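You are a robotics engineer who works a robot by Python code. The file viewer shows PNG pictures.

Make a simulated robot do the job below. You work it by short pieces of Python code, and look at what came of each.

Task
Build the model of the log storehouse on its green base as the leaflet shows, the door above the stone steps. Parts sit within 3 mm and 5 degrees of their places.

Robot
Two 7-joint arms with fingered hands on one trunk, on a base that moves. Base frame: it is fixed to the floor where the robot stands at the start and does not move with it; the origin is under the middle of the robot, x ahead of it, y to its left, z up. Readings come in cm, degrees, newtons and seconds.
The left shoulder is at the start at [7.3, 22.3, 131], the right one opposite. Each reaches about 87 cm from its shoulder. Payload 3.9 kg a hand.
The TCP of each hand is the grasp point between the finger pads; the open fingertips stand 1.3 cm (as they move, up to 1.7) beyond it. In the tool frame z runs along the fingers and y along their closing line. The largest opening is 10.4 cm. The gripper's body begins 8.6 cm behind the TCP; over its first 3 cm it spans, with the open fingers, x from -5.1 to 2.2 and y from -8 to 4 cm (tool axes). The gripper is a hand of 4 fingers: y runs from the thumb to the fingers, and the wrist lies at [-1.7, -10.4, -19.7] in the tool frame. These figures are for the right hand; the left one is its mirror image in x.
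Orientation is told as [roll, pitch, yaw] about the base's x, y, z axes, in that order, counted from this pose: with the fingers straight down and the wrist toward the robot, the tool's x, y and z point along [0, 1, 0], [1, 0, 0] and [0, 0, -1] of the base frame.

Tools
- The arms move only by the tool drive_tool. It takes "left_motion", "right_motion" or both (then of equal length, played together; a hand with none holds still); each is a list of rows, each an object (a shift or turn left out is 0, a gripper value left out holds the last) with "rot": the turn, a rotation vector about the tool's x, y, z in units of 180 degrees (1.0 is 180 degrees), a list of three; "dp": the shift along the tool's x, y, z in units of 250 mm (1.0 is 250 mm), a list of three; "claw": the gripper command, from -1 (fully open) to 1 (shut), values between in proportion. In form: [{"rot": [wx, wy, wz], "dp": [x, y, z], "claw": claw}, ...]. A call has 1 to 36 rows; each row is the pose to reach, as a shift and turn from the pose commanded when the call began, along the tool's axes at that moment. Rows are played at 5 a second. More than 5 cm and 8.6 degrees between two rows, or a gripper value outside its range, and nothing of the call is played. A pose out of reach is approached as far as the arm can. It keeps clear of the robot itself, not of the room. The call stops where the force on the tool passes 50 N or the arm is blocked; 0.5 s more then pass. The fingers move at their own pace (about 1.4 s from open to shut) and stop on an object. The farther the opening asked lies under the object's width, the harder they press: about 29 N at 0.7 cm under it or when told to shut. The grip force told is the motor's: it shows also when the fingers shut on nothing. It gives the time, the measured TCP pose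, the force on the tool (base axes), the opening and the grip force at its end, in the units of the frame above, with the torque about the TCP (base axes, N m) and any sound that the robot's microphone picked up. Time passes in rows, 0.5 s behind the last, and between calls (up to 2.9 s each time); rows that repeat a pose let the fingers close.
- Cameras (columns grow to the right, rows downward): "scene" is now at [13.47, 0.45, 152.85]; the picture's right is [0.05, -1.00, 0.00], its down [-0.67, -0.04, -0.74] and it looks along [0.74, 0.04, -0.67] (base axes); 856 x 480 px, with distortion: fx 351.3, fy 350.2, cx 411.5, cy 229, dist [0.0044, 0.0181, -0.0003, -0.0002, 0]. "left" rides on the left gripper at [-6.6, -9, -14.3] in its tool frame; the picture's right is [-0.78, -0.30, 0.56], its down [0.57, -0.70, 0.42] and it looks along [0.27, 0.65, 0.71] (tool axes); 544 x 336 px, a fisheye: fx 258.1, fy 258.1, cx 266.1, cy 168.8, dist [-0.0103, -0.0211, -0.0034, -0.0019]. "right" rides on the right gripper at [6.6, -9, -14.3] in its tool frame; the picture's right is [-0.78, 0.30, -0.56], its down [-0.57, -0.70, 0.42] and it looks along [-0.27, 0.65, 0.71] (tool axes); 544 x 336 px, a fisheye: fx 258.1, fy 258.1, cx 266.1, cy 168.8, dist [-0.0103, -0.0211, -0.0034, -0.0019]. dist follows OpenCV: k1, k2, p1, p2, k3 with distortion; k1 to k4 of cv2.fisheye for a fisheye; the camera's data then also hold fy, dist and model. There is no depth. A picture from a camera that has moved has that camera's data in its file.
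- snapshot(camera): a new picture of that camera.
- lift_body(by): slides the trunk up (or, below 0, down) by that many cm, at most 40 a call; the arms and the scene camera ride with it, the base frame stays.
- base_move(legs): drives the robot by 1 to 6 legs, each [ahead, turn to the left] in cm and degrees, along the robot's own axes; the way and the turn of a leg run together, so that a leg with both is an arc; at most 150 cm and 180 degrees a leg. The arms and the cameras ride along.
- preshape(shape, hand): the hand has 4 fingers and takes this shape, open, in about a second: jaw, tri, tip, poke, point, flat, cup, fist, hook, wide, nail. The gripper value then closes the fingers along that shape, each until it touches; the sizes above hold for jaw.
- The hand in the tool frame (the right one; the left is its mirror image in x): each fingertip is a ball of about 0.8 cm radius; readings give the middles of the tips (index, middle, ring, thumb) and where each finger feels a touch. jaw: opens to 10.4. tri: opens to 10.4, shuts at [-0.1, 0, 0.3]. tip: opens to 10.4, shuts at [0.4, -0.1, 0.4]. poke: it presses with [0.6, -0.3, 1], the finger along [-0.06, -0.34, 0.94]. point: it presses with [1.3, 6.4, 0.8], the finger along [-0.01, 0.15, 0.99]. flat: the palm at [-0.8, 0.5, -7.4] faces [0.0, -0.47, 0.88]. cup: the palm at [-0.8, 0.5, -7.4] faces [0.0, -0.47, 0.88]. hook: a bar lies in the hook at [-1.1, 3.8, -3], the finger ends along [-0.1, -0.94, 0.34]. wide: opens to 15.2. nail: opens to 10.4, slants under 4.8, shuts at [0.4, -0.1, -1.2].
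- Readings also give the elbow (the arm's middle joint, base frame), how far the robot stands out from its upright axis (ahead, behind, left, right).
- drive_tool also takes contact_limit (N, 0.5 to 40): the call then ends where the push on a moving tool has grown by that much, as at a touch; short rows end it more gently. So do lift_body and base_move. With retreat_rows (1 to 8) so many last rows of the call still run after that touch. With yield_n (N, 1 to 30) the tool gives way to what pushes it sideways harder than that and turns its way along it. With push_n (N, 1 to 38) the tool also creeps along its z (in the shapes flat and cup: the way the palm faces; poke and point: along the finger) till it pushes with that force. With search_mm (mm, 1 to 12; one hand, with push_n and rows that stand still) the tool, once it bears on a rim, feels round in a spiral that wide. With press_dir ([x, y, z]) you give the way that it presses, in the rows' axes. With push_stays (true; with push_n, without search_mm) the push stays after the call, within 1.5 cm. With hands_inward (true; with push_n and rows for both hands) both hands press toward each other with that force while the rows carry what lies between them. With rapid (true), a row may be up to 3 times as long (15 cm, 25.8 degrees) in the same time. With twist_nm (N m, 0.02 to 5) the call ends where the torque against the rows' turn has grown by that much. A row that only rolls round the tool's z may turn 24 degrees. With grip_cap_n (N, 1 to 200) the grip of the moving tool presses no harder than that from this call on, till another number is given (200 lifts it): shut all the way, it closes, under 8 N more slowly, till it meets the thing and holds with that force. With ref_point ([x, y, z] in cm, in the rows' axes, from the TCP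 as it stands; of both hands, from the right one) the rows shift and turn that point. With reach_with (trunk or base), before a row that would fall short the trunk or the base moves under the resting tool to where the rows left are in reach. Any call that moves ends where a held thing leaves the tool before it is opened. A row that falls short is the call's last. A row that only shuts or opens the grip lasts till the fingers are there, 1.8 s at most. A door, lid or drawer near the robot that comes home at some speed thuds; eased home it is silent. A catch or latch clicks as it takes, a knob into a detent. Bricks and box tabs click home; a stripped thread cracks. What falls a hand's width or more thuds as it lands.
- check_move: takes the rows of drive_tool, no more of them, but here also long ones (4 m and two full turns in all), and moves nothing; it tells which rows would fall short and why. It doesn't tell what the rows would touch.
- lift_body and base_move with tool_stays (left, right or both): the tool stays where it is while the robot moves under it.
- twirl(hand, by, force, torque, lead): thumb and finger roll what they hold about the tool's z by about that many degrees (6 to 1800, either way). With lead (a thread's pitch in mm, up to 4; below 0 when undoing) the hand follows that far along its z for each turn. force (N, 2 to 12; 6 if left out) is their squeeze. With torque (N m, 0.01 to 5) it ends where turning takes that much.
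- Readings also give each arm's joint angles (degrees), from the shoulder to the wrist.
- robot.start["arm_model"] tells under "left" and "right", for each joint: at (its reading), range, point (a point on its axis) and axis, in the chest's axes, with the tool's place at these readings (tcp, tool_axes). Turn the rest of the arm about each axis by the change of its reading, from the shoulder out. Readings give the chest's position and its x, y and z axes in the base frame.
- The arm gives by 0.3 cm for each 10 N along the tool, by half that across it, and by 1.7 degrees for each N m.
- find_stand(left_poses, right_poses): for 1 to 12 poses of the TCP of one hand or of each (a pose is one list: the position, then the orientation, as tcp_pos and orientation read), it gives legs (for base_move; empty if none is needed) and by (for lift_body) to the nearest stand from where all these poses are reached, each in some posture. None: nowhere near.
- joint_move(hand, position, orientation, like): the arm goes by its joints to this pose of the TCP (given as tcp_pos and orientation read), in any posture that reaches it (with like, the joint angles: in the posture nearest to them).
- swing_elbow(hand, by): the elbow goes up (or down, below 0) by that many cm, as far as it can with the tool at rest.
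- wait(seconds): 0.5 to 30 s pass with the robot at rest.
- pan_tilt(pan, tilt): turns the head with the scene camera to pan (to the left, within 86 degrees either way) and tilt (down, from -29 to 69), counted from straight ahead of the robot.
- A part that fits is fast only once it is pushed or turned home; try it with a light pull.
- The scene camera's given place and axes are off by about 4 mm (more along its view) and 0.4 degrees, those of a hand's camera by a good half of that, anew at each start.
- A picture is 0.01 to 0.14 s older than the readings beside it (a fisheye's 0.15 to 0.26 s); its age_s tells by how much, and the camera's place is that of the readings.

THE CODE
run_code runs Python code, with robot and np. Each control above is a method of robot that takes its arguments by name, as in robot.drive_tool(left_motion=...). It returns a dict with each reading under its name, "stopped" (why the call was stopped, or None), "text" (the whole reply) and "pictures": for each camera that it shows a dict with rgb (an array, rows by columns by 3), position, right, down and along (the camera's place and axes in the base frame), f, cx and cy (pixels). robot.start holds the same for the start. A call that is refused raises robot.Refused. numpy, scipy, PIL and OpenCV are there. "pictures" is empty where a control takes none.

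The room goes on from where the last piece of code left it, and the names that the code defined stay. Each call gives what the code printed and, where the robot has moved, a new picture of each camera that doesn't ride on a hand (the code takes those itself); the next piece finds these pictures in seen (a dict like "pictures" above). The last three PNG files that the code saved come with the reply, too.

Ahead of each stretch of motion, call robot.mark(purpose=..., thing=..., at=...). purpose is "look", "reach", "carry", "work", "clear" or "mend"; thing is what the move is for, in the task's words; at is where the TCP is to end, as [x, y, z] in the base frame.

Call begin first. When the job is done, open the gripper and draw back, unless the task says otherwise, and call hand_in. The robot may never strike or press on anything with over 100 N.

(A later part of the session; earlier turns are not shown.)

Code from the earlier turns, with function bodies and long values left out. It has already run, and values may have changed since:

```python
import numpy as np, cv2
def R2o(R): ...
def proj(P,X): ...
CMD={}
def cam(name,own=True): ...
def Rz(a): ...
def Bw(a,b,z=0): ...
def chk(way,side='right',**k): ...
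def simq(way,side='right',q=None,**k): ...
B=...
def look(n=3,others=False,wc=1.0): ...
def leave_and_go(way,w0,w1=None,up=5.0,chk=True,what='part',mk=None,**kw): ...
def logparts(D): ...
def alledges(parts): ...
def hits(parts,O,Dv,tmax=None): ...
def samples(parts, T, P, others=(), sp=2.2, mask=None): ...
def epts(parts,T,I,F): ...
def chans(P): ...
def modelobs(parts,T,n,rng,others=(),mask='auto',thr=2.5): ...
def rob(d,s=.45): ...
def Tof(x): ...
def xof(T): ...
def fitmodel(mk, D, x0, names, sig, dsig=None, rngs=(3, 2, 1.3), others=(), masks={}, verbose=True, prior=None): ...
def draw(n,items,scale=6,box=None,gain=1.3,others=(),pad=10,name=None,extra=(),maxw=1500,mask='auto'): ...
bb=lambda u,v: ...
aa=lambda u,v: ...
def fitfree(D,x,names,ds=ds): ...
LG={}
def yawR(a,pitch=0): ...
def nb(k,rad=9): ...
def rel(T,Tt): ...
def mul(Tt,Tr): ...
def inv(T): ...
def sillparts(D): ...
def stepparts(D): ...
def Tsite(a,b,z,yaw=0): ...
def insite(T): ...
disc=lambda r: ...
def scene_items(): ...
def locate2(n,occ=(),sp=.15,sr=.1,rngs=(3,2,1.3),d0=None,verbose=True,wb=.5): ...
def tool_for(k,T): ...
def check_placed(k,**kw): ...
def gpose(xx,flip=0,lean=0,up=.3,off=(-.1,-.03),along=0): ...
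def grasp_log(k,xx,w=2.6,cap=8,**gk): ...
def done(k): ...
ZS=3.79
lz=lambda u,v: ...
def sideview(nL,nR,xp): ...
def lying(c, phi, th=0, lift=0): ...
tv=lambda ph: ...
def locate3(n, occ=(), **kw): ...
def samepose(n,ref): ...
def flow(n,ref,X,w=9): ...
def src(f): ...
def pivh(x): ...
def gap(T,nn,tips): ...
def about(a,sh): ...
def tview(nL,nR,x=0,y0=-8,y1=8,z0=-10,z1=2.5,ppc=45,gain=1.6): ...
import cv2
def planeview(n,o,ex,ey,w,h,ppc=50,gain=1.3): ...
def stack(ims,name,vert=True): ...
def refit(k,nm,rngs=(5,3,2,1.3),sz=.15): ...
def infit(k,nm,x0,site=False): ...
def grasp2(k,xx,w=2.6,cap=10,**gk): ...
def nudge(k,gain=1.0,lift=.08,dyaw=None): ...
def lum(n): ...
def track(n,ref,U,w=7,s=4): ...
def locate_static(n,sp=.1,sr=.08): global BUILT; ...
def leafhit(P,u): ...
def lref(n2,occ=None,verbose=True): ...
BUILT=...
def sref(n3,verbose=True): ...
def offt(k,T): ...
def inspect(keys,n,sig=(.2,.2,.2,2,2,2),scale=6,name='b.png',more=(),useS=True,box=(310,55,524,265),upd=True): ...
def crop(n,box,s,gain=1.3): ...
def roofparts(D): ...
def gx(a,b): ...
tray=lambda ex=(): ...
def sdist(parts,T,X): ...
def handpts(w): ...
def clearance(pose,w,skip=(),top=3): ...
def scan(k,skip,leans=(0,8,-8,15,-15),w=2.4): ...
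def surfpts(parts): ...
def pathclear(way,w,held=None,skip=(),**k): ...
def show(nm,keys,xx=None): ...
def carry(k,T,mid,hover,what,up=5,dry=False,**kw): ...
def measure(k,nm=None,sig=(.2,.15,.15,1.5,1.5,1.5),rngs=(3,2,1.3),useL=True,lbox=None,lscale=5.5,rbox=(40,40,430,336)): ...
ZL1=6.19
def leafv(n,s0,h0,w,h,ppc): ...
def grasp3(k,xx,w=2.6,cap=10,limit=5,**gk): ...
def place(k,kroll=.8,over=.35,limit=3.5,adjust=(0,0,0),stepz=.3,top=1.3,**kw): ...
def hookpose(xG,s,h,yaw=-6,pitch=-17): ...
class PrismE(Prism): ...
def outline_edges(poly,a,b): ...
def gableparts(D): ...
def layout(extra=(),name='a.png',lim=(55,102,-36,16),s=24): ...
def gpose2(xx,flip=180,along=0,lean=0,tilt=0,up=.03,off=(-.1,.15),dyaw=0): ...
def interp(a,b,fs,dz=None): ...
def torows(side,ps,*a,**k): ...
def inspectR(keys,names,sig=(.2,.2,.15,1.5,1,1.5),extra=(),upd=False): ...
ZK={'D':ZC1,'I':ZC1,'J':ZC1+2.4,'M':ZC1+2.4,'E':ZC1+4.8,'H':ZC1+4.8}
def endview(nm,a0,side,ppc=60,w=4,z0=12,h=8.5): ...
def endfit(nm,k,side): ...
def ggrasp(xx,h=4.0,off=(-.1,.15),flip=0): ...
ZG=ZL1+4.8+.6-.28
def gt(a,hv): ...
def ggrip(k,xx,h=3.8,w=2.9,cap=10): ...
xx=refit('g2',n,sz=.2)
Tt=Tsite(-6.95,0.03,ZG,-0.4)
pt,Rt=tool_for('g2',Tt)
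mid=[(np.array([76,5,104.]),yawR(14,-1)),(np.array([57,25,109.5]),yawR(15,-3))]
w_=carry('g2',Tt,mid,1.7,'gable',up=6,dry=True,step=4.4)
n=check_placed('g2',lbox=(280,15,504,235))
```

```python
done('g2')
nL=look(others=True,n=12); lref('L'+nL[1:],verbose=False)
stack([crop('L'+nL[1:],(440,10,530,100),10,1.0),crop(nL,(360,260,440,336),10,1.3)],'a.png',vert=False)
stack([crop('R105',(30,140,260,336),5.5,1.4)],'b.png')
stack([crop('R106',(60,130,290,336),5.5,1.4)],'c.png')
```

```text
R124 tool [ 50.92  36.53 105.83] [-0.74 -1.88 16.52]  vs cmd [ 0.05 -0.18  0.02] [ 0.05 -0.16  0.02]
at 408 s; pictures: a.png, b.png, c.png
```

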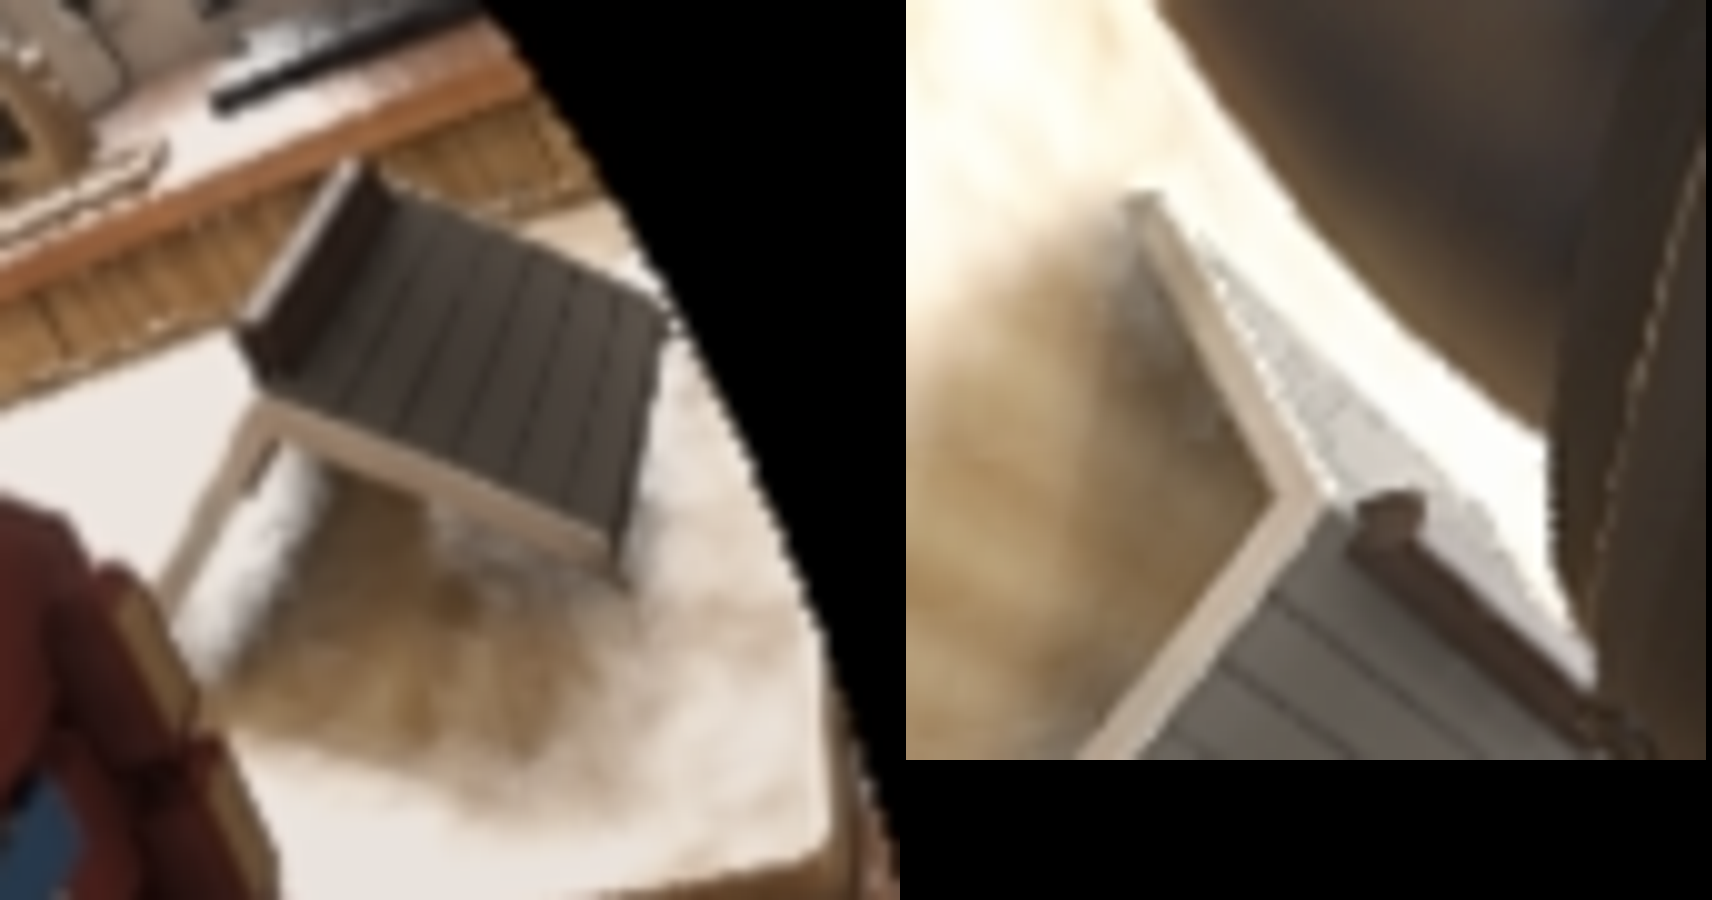

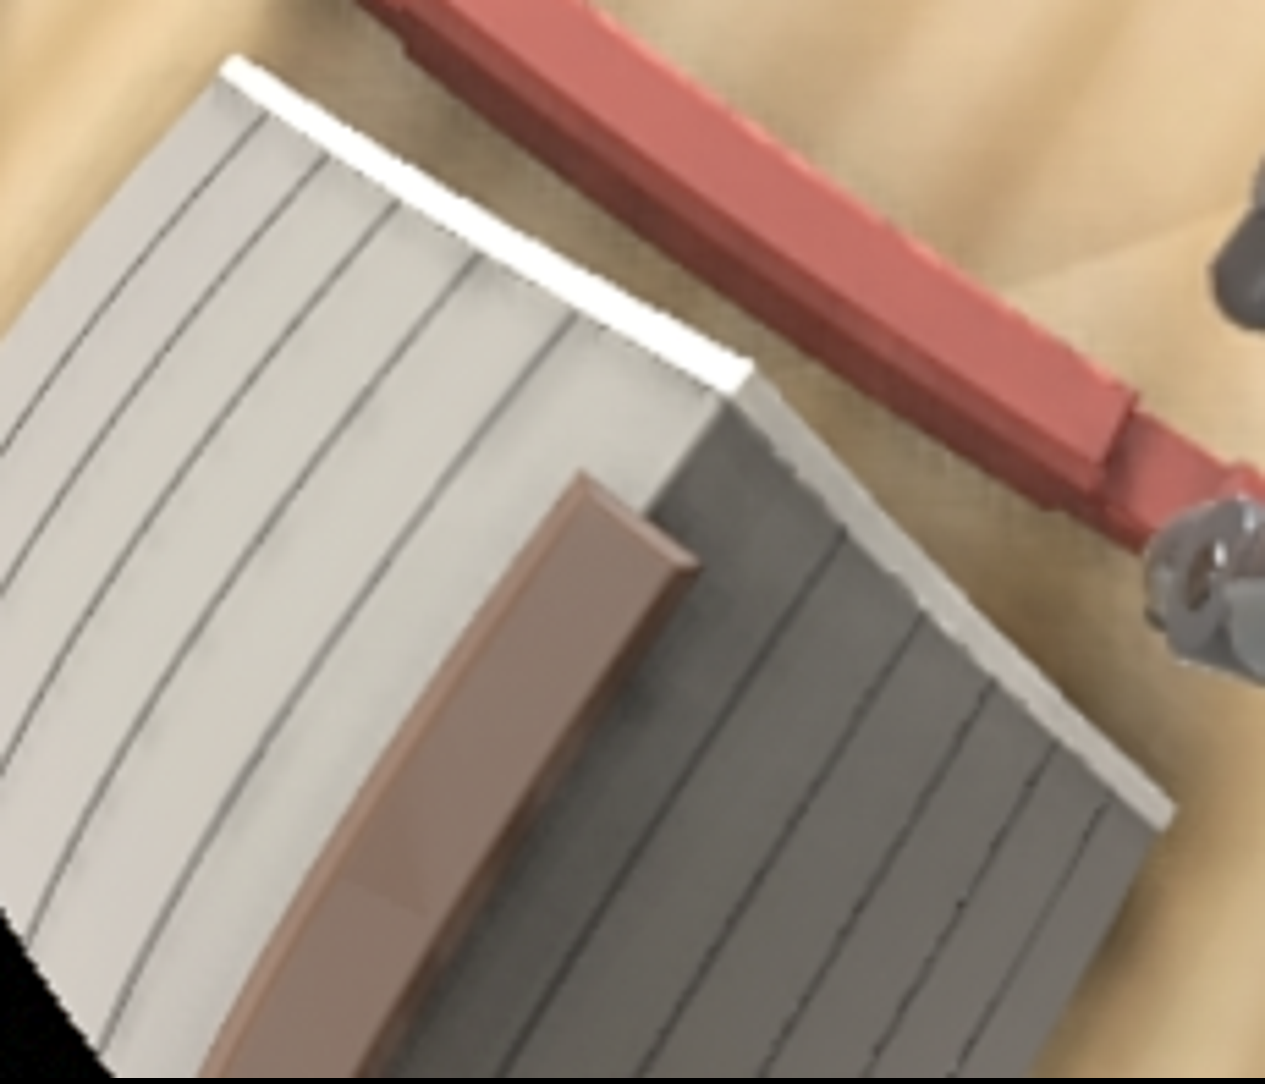

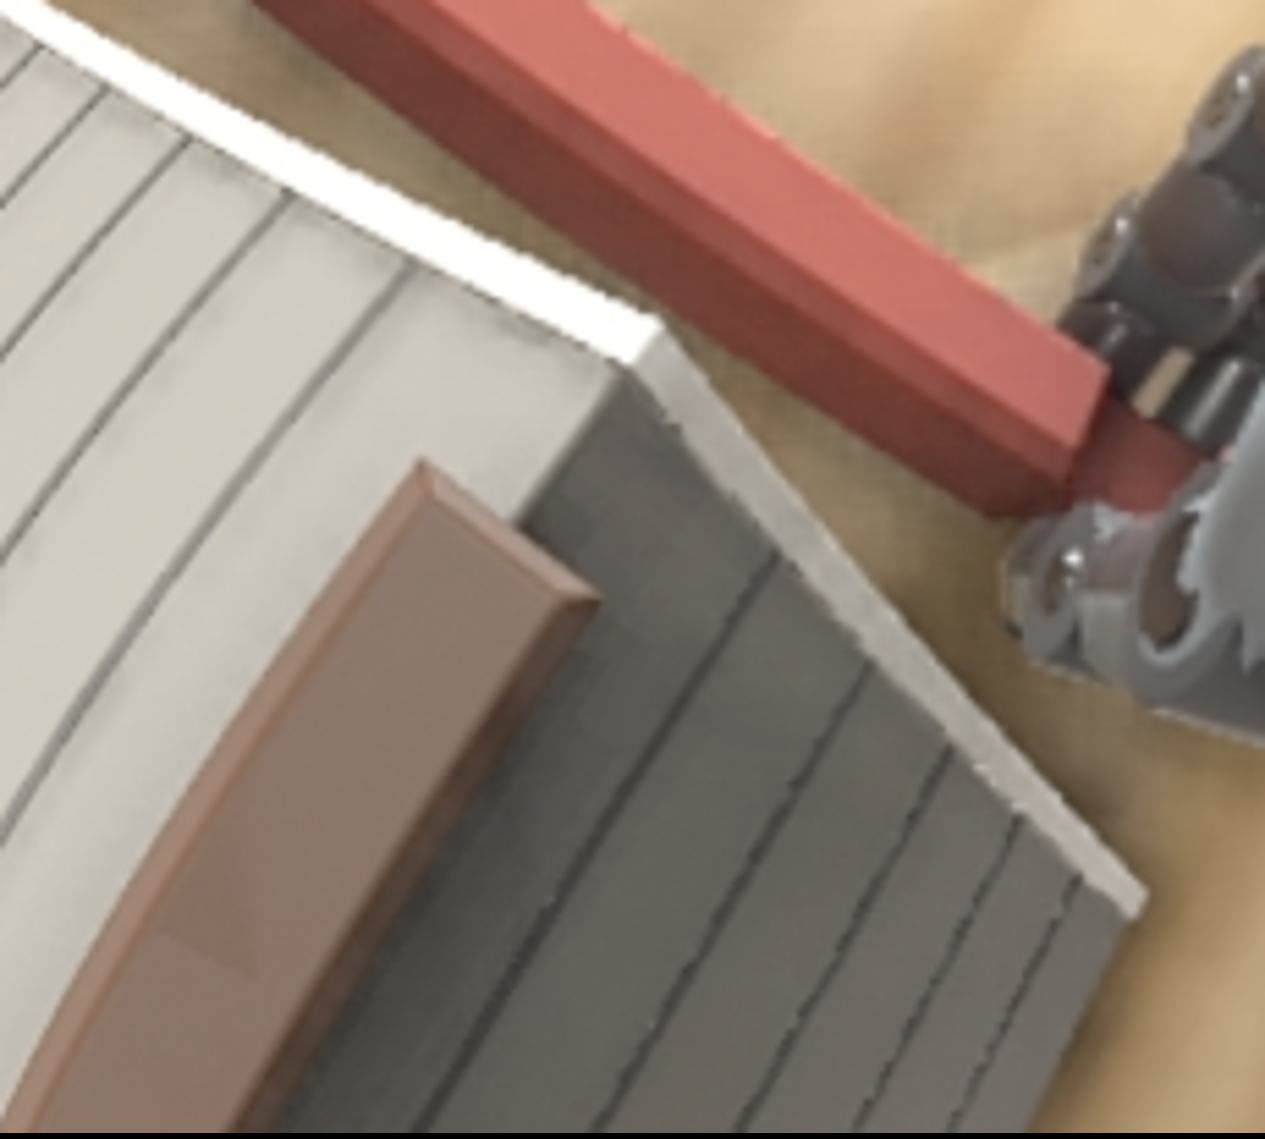

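```python
def roofparts2(D):
    L,W,Hi,tk,d,bb,bl,bw,bt,ch,dn=D   # half length, eave half width (inner tip), inner apex, slab thickness, board rise, board width, beam half length, half width, top, chamfer, board drop
    a=np.arctan2(Hi,W); s,c=np.sin(a),np.cos(a)
    def V(t0,t1): return np.array([(W+t0*s,t0*c),(W+t1*s,t1*c),(0,Hi+t1/c),(-W-t1*s,t1*c),(-W-t0*s,t0*c),(0,Hi+t0/c)])
    def halves(O,x0,x1,E):
        r=O[[0,1,2,5]]; l=O[[5,2,3,4]]; return [PrismE(r,x0,x1,E),PrismE(l,x0,x1,[])]
    Os=V(0,tk); Ob=V(-dn,tk+d)
    Es=[e for e in outline_edges(Os,-L+bb,L-bb) if abs(e[0][0]-e[1][0])>1 and not (abs(e[0][1])<1e-6 and e[0][2]>Hi+.1)]
    Ho=Hi+tk/c
    for sg in (-1,1): Es.append((np.array([sg*bl,0,Ho]),np.array([sg*(L-bb),0,Ho]),np.array([0,s,c]),np.array([0,-s,c])))
    out=halves(Os,-L+bb,L-bb,Es)+halves(Ob,L-bb,L,outline_edges(Ob,L-bb,L))+halves(Ob,-L,-L+bb,outline_edges(Ob,-L,-L+bb))
    z0=Ho-bw*s/c; b=np.array([(bw,z0),(bw,bt-ch),(bw-ch,bt),(-bw+ch,bt),(-bw,bt-ch),(-bw,z0)])
    Eb=[e for e in outline_edges(b,-bl,bl) if not (abs(e[0][2]-z0)<1e-6 and abs(e[1][2]-z0)<1e-6 and abs(e[0][0]-e[1][0])<1e-6)]
    return out+[PrismE(b,-bl,bl,Eb)]
DR2=np.array([10.1,8.5,5.57,.65,.12,.35,7.9,.62,8.0,.13,.05])
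xr0=np.array([69.1,-10.8,88.72,0,0,97.3])
ds=[.15,.15,.001,.12,.06,.08,.25,.08,.25,.04,.06]
fits={}
for nm_ in ('R105','R106','R107','R120'):
    x_,_=fitmodel(roofparts2,DR2,xr0,[nm_],[.4,.4,.3,.4,.4,1.5],rngs=(8,6,4,3,2,1.3),verbose=False)
    x_,D_=fitmodel(roofparts2,DR2,x_,[nm_],[.3,.3,.2,.4,.4,1],dsig=ds,rngs=(6,4,3,2,1.3)); fits[nm_]=(x_,D_)
draw('R105',[(roofparts2(fits['R105'][1]),Tof(fits['R105'][0]))],5.5,box=(30,140,260,336),name='a.png',gain=1.2)
draw('R106',[(roofparts2(fits['R106'][1]),Tof(fits['R106'][0]))],5.5,box=(60,130,290,336),name='b.png',gain=1.2)
```

```text
fit [ 69.11 -10.87  88.88   0.49   0.21  97.22] sd [0.02 0.12 0.17 0.05 0.2  0.05] [10.104  8.503  5.57   0.642  0.118  0.003  7.897  0.573  8.013  0.005  0.05 ] n [342] rms 0.37
fit [ 69.11 -10.78  88.89   0.43   0.17  97.05] sd [0.02 0.12 0.16 0.04 0.23 0.04] [10.112  8.511  5.57   0.633  0.092  0.433  7.877  0.564  8.02   0.004  0.05 ] n [342] rms 0.41
fit [ 69.05 -10.59  88.98   0.42   0.02  96.99] sd [0.02 0.06 0.13 0.21 0.16 0.08] [10.235  8.523  5.57   0.669  0.135  0.422  8.125  0.653  7.832  0.147  0.05 ] n [325] rms 0.39
fit [ 69.08 -10.57  88.95  -0.09  -0.18  97.2 ] sd [0.14 0.15 0.2  0.37 0.32 0.09] [10.113  8.502  5.57   0.654  0.098  0.433  7.9    0.62   8.     0.13   0.05 ] n [101] rms 0.16
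at 408 s; pictures: a.png, b.png
```

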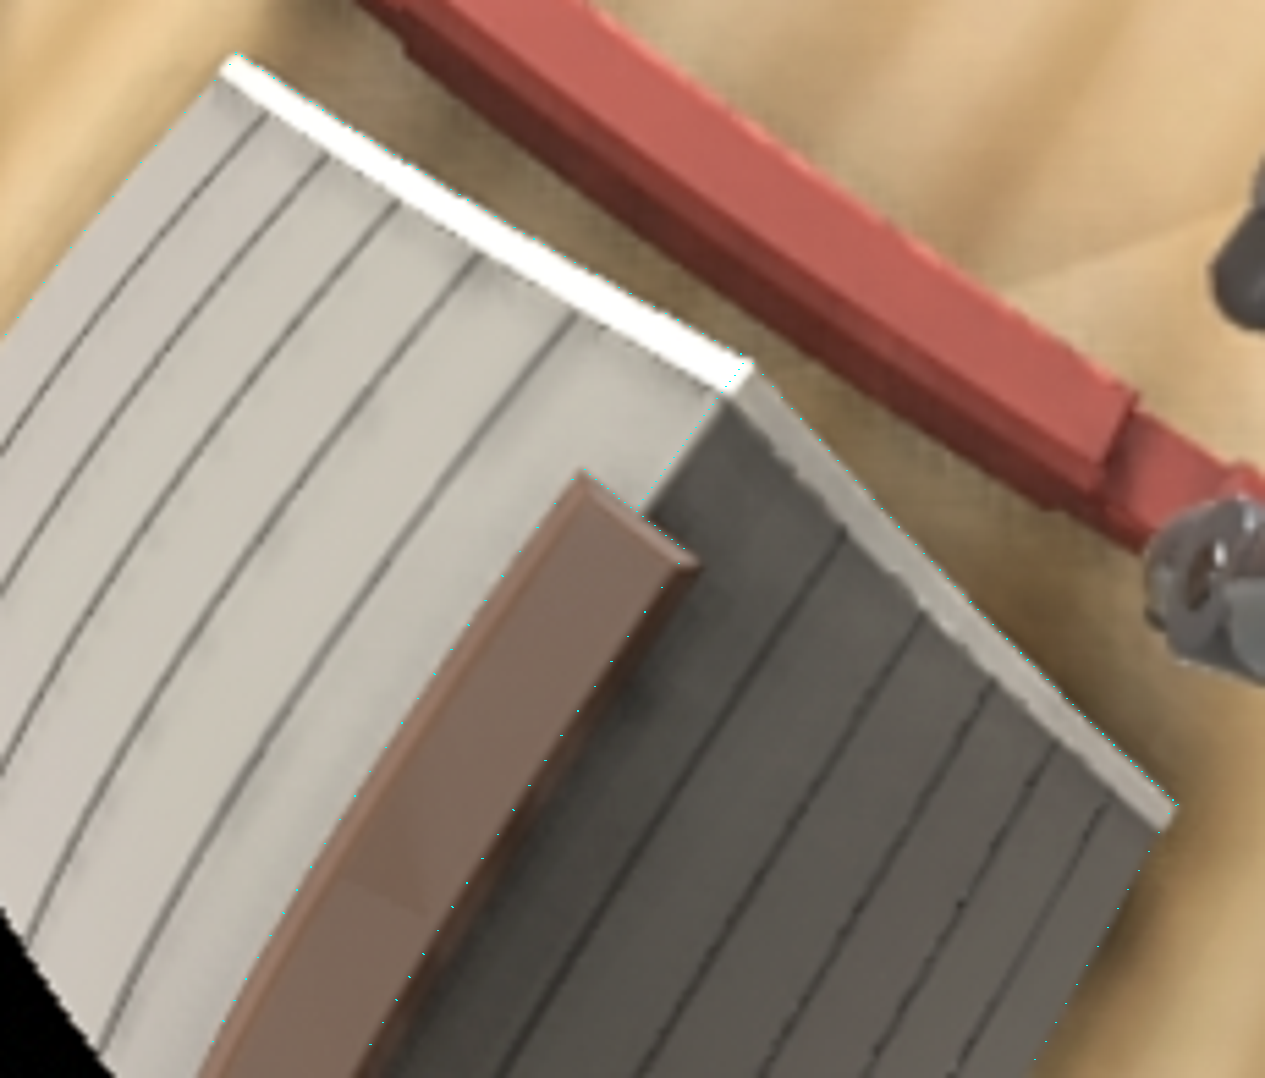

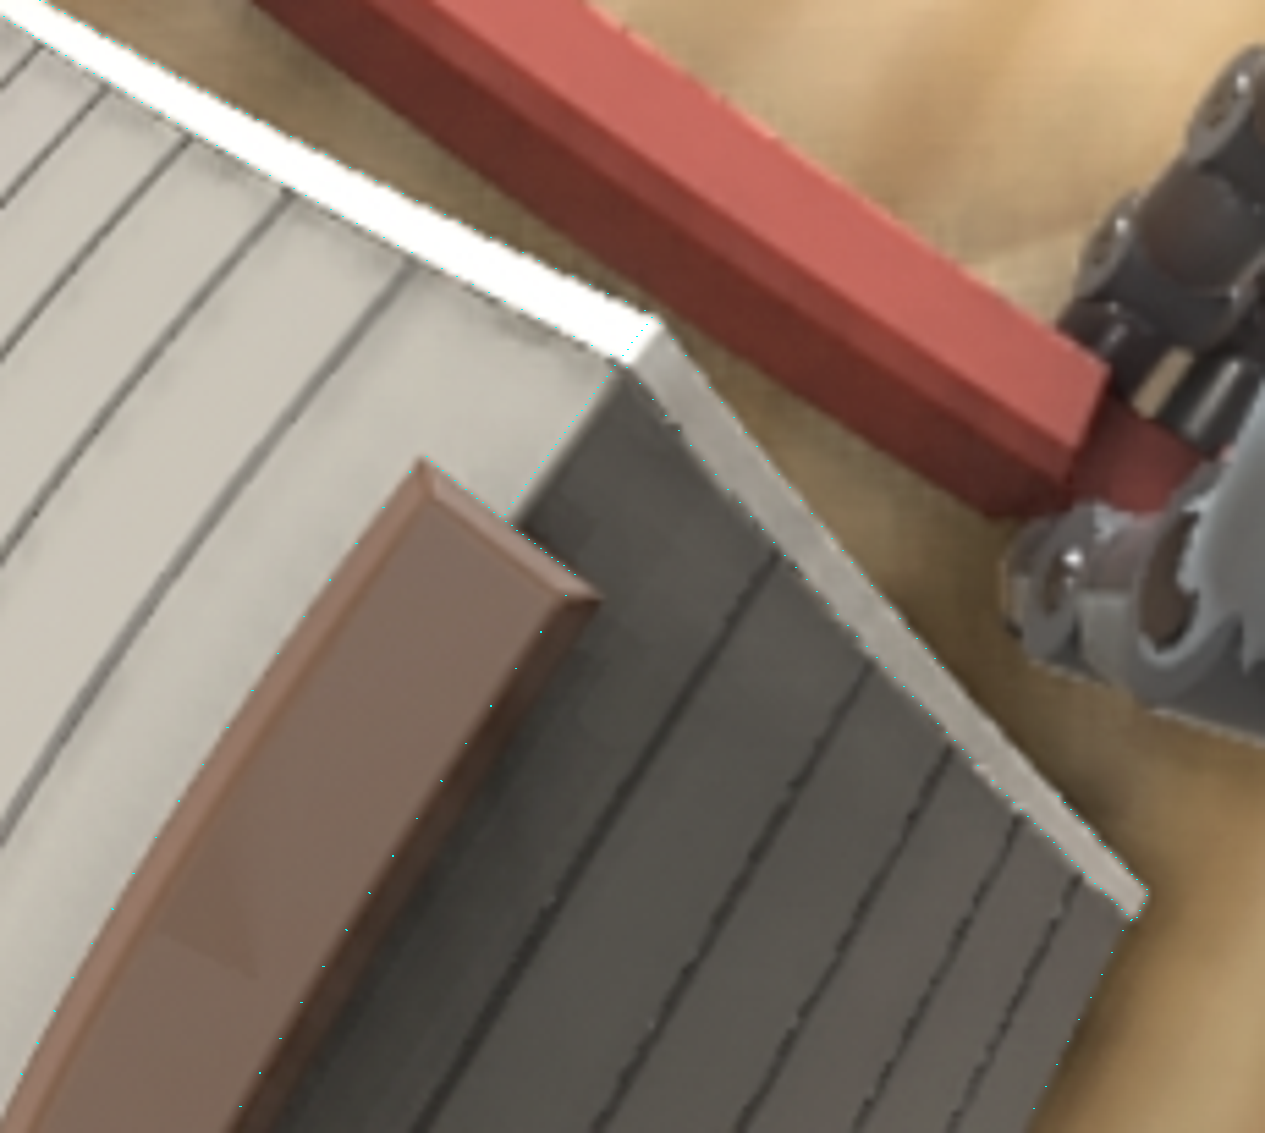

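```python
DR2=np.array([10.2,8.5,5.57,.65,.11,.42,8.0,.68,8.0,.15,.05])
G=LG['roof']; G['mk']=roofparts2; G['D']=DR2; G['parts']=roofparts2(DR2); G['x']=np.array([69.08,-10.7,88.85,0,0,97.15])
def rgrasp(xx,h=7.05,off=(-.1,.1)):
    R=yawR(xx[5]-90); return np.array(xx[:3])+[0,0,h]-R@np.array([off[0],off[1],.35]),R
tg,Rg=rgrasp(G['x']); print(tg,clearance((tg,Rg),2.5),clearance((tg,Rg),1.2))
p,R=CMD['right']
way=[(np.array([57,22,109.5]),yawR(14,-2)),(tg+[-1,3,7],Rg),(tg+[0,0,3.2],Rg)]
full=[(p+[0,0,4],R)]+way
pathclear(full,3.1,rnd=2); print(chk(full+[(tg,Rg)],rnd=2)); print(simq(full,rnd=2)[::2].round(0))
ZR=ZG+5.95-5.57; tend=Bw(0,0,ZR+7.05+.35); print(ZR,tend)
more=[(tg,Rg),(tg+[0,0,5],Rg),(np.array([68,6,110.]),yawR(45)),(np.array([62.5,21,117.]),yawR(95)),(tend+[0,0,7.2],yawR(105.5)),(tend,yawR(105.5))]
print(chk(full+more,rnd=2)); print(simq(full+more,rnd=2)[-24::2].round(0))
```

```text
[ 68.96833089 -10.61322437  96.25      ] [(0.49, 'roof', 'middle'), (32.84, 'leaflet', 'index'), (33.22, 'g2', 'camera')] [(-0.16, 'roof', 'middle'), (32.96, 'leaflet', 'index'), (33.22, 'g2', 'camera')]
clear [(0.5, 'g2', 'index', '0/40'), (2.0, 'roof', 'index', '39/40'), (4.2, 'E', 'index', '0/40'), (4.3, 'K', 'middle', '0/40'), (4.5, 'F', 'index', '0/40')]
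every row is in reach
right fingertips at the last pose, as now bent (base frame): [[70.3, -9.6, 95.7], [70.5, -11.5, 95.8], [69.0, -13.6, 102.6], [67.5, -10.8, 95.8]]
[[  38.    2.  -69.   99.   -4. -111.   91.    0.   51.    1.  116.]
 [  25.    4.  -62.  110.  -17. -113.   77.    0.   48.   -4.  113.]
 [  17.   15.  -59.  124.  -18. -112.   74.    0.   49.  -11.  112.]
 [   7.   27.  -53.  134.  -17. -107.   72.    0.   48.  -19.  113.]
 [  -6.   39.  -44.  142.  -14.  -97.   71.    0.   46.  -27.  115.]
 [ -28.   15.  -23.  142.  -21.  -83.   41.    0.   31.  -24.  113.]
 [ -34.    7.   -7.  142.  -12.  -75.   26.    0.   27.  -22.  114.]
 [ -37.    8.    1.  137.   -3.  -67.   23.    0.   26.  -24.  114.]]
11.690000000000001 [ 57.7762348   38.47171022 109.47020169]
every row is in reach
right fingertips at the last pose, as now bent (base frame): [[56.7, 39.6, 109.1], [58.5, 40.1, 109.2], [60.8, 38.9, 116.0], [58.2, 37.0, 109.2]]
[[ -30.   10.  -20.  142.  -21.  -80.   36.    0.   29.  -23.  113.]
 [ -34.    6.   -4.  141.   -9.  -74.   24.    0.   26.  -22.  114.]
 [ -37.    7.    2.  134.   -3.  -64.   21.    0.   26.  -23.  114.]
 [ -32.   12.   -2.  142.    2.  -74.   17.    0.   29.  -24.  114.]
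 [ -18.   -8.   -2.  142.   -2.  -88.   -9.    0.   30.  -12.  111.]
 [  -9.   -5.   -6.  141.    4.  -97.  -14.    0.   35.  -11.  110.]
 [  -1.   -4.   -9.  139.   11. -104.  -19.    0.   39.   -9.  110.]
 [   7.   -4.  -10.  135.   19. -110.  -23.    0.   42.   -7.  111.]
 [  16.   -2.  -13.  129.   29. -113.  -25.    0.   46.   -5.  112.]
 [  24.   -5.  -19.  118.   28. -107.  -23.    0.   47.   -1.  114.]
 [  33.  -10.  -23.  103.   28. -101.  -23.    0.   48.    3.  116.]
 [  27.   -8.  -26.   98.   27.  -92.  -27.    0.   47.    1.  115.]]
at 408 s; pictures: scene
```

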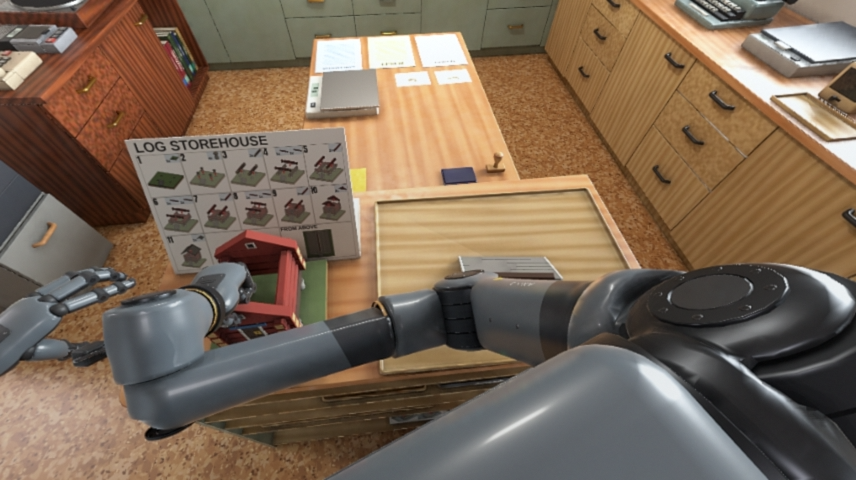

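```python
way=[(np.array([57.5,24,109.3]),yawR(15,-2)),(np.array([69.5,1,102.5]),yawR(9)),(tg+[0,0,4.3],Rg),(tg+[0,0,3.0],Rg)]
full=[(p+[0,0,4],R)]+way
pathclear(full,3.1,rnd=2.5); print(chk(full+[(tg,Rg)],rnd=2.5)); print(simq(full,rnd=2.5)[::2].round(0))
more=[(tg,Rg),(tg+[0,0,3.5],Rg),(np.array([73,2,106.]),yawR(42)),(np.array([67,17,116.]),yawR(88)),(tend+[0,0,7.2],yawR(105.5)),(tend,yawR(105.5))]
print(chk(full+more,rnd=2.5)); print(simq(full+more,rnd=2.5)[-24::2].round(0))
```

```text
clear [(0.5, 'g2', 'index', '0/40'), (1.9, 'roof', 'index', '39/40'), (4.2, 'E', 'index', '0/40'), (4.3, 'K', 'middle', '0/40'), (4.5, 'F', 'index', '0/40')]
every row is in reach
right fingertips at the last pose, as now bent (base frame): [[70.3, -9.6, 95.7], [70.5, -11.5, 95.8], [69.0, -13.6, 102.6], [67.5, -10.8, 95.8]]
[[  38.    2.  -69.   99.   -4. -111.   91.    0.   51.    1.  116.]
 [  28.    6.  -62.  111.  -13. -113.   80.    0.   50.   -4.  114.]
 [  20.   19.  -58.  124.  -13. -111.   77.    0.   51.  -11.  113.]
 [  10.   30.  -52.  132.  -12. -104.   75.    0.   50.  -19.  114.]
 [  -2.   41.  -42.  137.   -8.  -94.   73.    0.   48.  -27.  116.]
 [ -14.   50.  -30.  137.   -3.  -82.   72.    0.   46.  -32.  119.]
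 [ -31.   54.  -16.  138.    0.  -69.   70.    0.   41.  -37.  124.]
 [ -44.   54.   -7.  136.    1.  -57.   68.    0.   37.  -39.  127.]]
every row is in reach
right fingertips at the last pose, as now bent (base frame): [[56.7, 39.6, 109.1], [58.5, 40.1, 109.2], [60.8, 38.9, 116.0], [58.2, 37.0, 109.2]]
[[-15.  50. -28. 137.  -2. -80.  71.   0.  45. -33. 120.]
 [-33.  55. -14. 138.   0. -67.  70.   0.  40. -38. 124.]
 [-43.  53.  -9. 134.  -1. -56.  68.   0.  37. -39. 126.]
 [-35.  63.  -9. 138.  11. -55.  60.   0.  42. -39. 128.]
 [-22.  71. -12. 137.  26. -53.  49.   0.  48. -38. 129.]
 [ -9.  76. -17. 138.  40. -52.  37.   0.  53. -36. 131.]
 [  5.  76. -23. 139.  54. -55.  24.   0.  56. -33. 131.]
 [ 21.  70. -28. 136.  67. -61.  10.   0.  60. -29. 130.]
 [ 35.  58. -38. 131.  67. -68.   7.   0.  63. -22. 128.]
 [ 46.  45. -46. 122.  64. -70.   7.   0.  65. -14. 127.]
 [ 55.  32. -52. 109.  64. -70.   4.   0.  65.  -6. 127.]
 [ 51.  30. -57. 104.  60. -64.   1.   0.  63.  -6. 125.]]
at 408 s; pictures: scene
```

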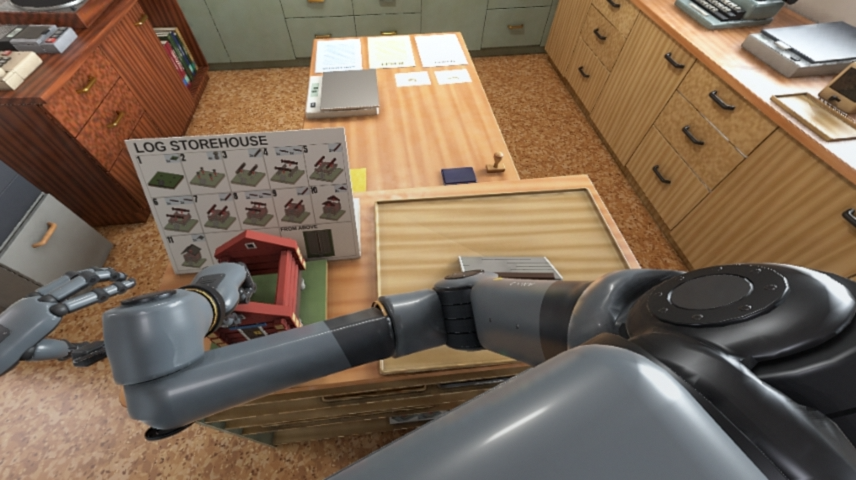

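```python
r=leave_and_go(way,3.3,2.5,up=4,what='gable',mk=('roof',tg.round(1)),rnd=2.5)
n=look(others=True,n=6); RROOF3=n
xx=refit('roof',n,sz=.2,rngs=(6,4,3,2,1.3))
draw(n,[(LG['roof']['parts'],Tof(xx))],2.6,box=(0,0,544,336),name='a.png',gain=1.3)
inspect(['g1','g2','K','F'],n,box=(280,25,524,265))
```

```text
t 413.3 stop None | right [69.02, -10.55, 99.08] [0.1, 0.0, 7.3] F [0.7, -0.2, 0.7] T [0.02, -0.02, 0.02] w 2.6 f 0.0
   q [-44.4, 71.1, -11.0, 135.2, -1.3, -53.0, 85.8] elbow [42.08, -40.88, 132.46] tips [[0.95, 1.98, 0.45], [-1.07, 2.06, 0.45], [-3.0, -0.75, -5.38], [0.01, -2.09, 0.31]] chest z 138.96
   > right joints allow a turn about the tool's z of: [70.0, -70.0]
   meas-cmd [ 0.05  0.06 -0.17] [0.1  0.01 0.15]
R125 tool [ 69.12 -10.62  99.08] [0.03 0.06 7.39]  vs cmd [ 0.15 -0.   -0.17] [0.03 0.06 0.24]
fit [ 69.24 -10.53  88.28   1.16  -0.37  97.73] sd [0.01 0.01 0.02 0.07 0.11 0.09]  n [389] rms 0.46
g1 off (a,b,z, angles) [ 0.06  0.06 -0.03  0.02  0.08 -0.11]
g2 off (a,b,z, angles) [-0.01 -0.   -0.03 -0.05  0.52 -0.25]
K off (a,b,z, angles) [ 0.   -0.05  0.09  0.92 -0.39 -0.02]
F off (a,b,z, angles) [ 0.22 -0.05  0.03  1.14 -0.21 -0.23]
at 413 s; pictures: scene, a.png, b.png
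```

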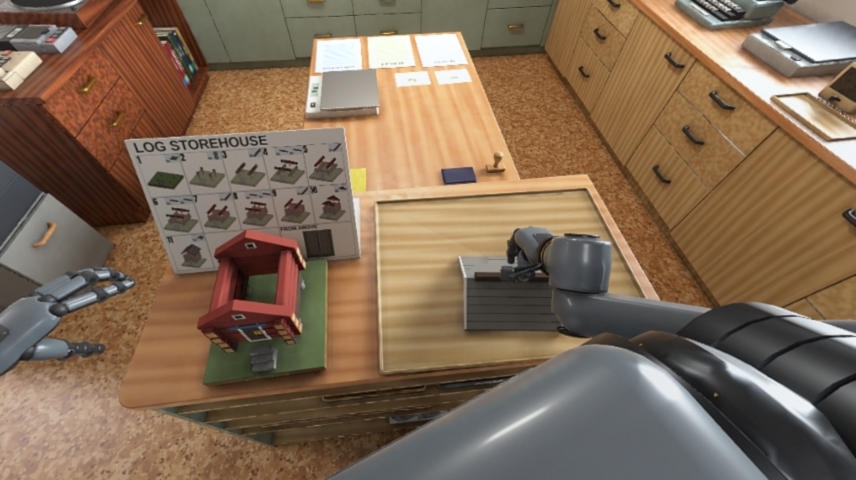

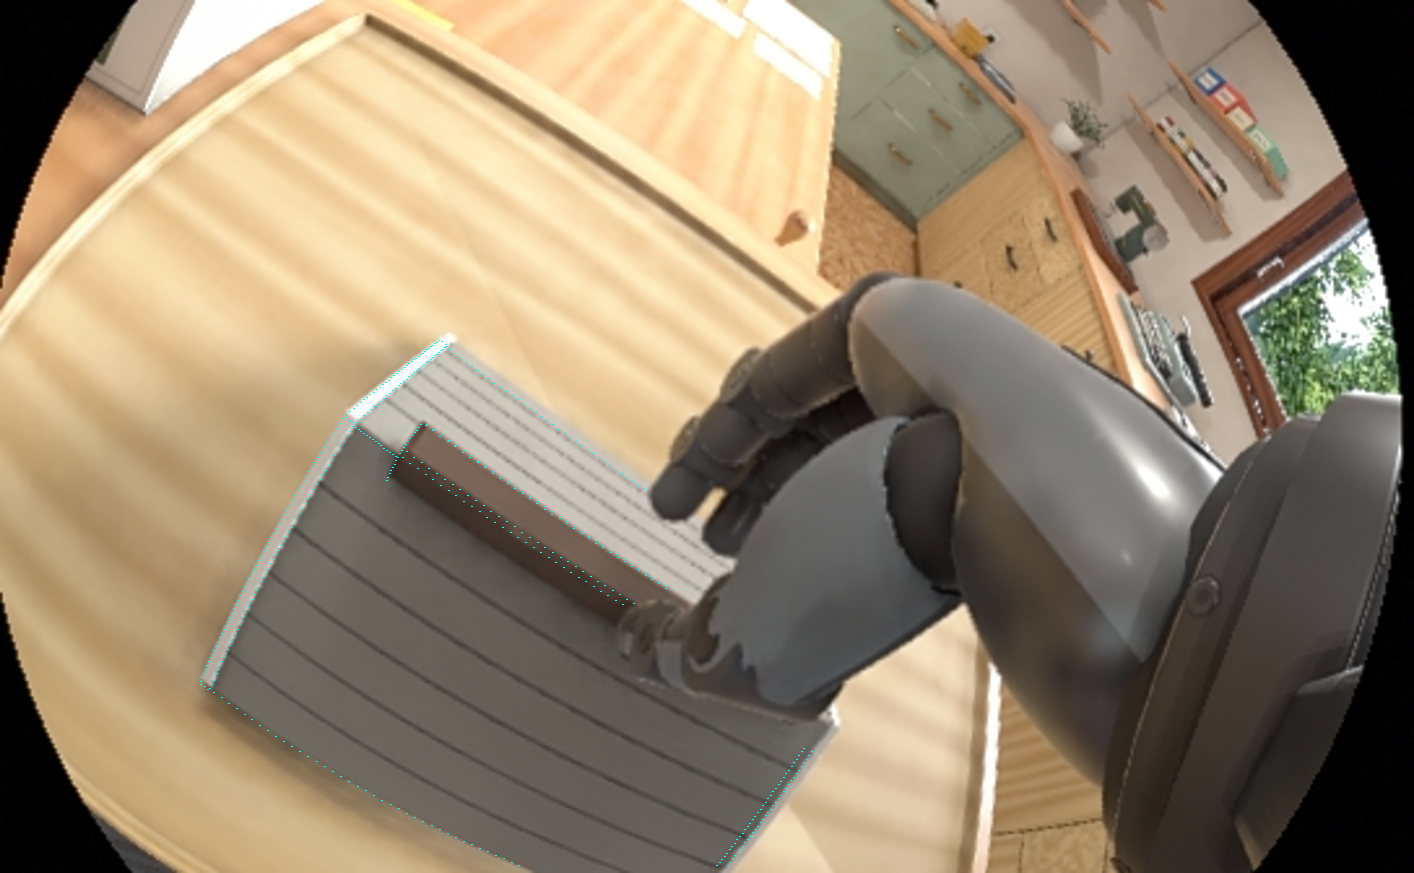

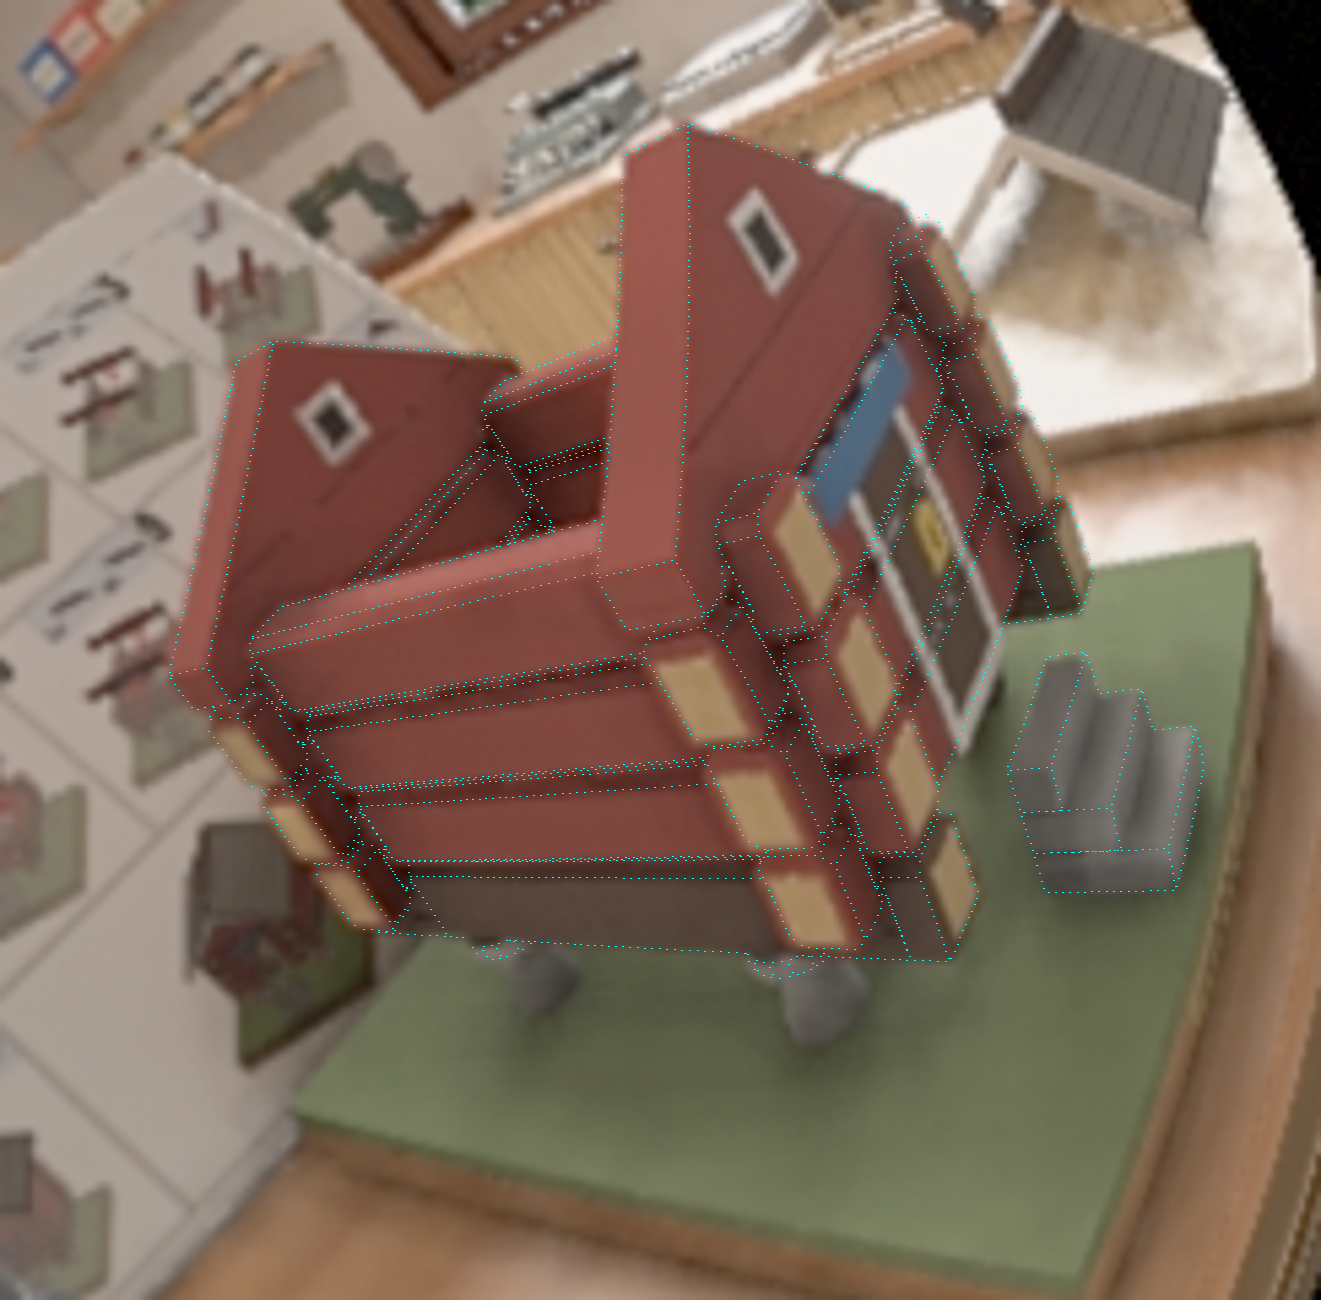

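```python
ZK.update({'dk1':ZS,'dk2':ZS,'A':ZL1,'C':ZL1,'B':ZL1+2.4,'G':ZL1+2.4,'K':ZL1+4.8,'F':ZL1+4.8})
def endfitL(nm,k,side=-1):
    b0=5.5 if insite(BUILT[k][1])[1]>0 else -5.5; z=ZK[k]; P=cam(nm); ppc=40
    U,V=np.meshgrid(np.arange(-1.05,1.05,1/ppc),np.arange(-1.1,1.1,1/ppc)); c=np.array([side*9.06,b0,z])
    for it in range(4):
        W=np.array([Bw(c[0],c[1],c[2])])+np.outer(U.ravel(),Rz(B[3])[:,1])+np.outer(V.ravel(),[0,0,1.])
        uv=proj(P,W).reshape(U.shape+(2,)).astype(np.float32); im=cv2.remap(P['rgb'],uv[...,0],uv[...,1],cv2.INTER_LINEAR).astype(float)
        g=im[...,1]-0.6*im[...,2]-.1*im[...,0]; lo,hi=np.percentile(g,[15,92]); m=np.clip((g-(lo+hi)/2)/(hi-lo)*4+.5,0,1)
        m*=(np.abs(U)<.85)&(np.abs(V)<1.0); du,dv=(m*U).sum()/m.sum(),(m*V).sum()/m.sum()
        X=np.array(Bw(c[0],c[1]+du,c[2]+dv)); C=np.array(P['position']); d=X-C; X2=C+d*((Bw(0,0,z)[2]-C[2])/d[2]); s=insite((X2,np.eye(3))); c=np.array([s[0],s[1],z])
    return float(round(c[0]-side*9.06,2)),float(round(c[1]-b0,2))
for k_ in ('dk1','A','G','F','dk2','C','B','K'):
    print(k_,[(nm_,endfitL(nm_,k_)) for nm_ in ('R122','R123','S125','L125')])
def frontview(nm,b0,ppc=60,w=4,z0=13,h=11):
    o=Bw(-9.06,b0+w/2,z0); return planeview(nm,o,-Rz(B[3])[:,1],np.array([0,0,-1.]),w,h,ppc=ppc,gain=1.5)
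stack([frontview('R122',5.5),frontview('R123',5.5),frontview('S125',5.5),frontview('R122',-5.5),frontview('R123',-5.5),frontview('S125',-5.5)],'a.png',vert=False)
x0=xx.copy(); x0[2]=88.7; x0[3:5]=0
x_,D_=fitmodel(roofparts2,DR2,x0,[n],[.3,.3,.2,.4,.4,1],dsig=[.2,.2,.2,.1,.05,.04,.25,.08,.25,.04,.03],rngs=(6,4,3,2,1.3,1.3))
draw(n,[(roofparts2(D_),Tof(x_))],5.2,box=(60,110,340,336),name='b.png',gain=1.5)
```

```text
dk1 [('R122', (-0.07, 0.02)), ('R123', (-0.08, 0.02)), ('S125', (-0.17, -0.01)), ('L125', (-0.05, 0.07))]
A [('R122', (0.08, 0.01)), ('R123', (0.07, 0.01)), ('S125', (0.03, 0.07)), ('L125', (0.06, 0.04))]
G [('R122', (0.05, 0.05)), ('R123', (0.04, 0.07)), ('S125', (-0.01, 0.15)), ('L125', (0.06, 0.11))]
F [('R122', (0.16, -0.01)), ('R123', (0.14, -0.0)), ('S125', (0.09, -0.01)), ('L125', (0.18, 0.0))]
dk2 [('R122', (-0.33, -0.52)), ('R123', (-0.3, -0.39)), ('S125', (-0.21, -0.02)), ('L125', (-0.43, -0.53))]
C [('R122', (-0.06, -1.25)), ('R123', (-0.07, -1.17)), ('S125', (-0.01, 0.02)), ('L125', (0.87, -3.4))]
B [('R122', (-0.04, -1.21)), ('R123', (-0.03, -1.19)), ('S125', (-0.03, 0.04)), ('L125', (-0.32, -0.63))]
K [('R122', (0.03, -1.29)), ('R123', (-0.06, -1.11)), ('S125', (0.05, -0.03)), ('L125', (1.26, -4.31))]
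fit [ 69.15 -10.65  88.55   1.14  -0.51  97.58] sd [0.07 0.04 0.16 0.18 0.15 0.08] [9.815 8.411 5.755 0.624 0.131 0.027 8.12  0.526 7.998 0.019 0.05 ] n [414] rms 0.62
at 413 s; pictures: a.png, b.png
```

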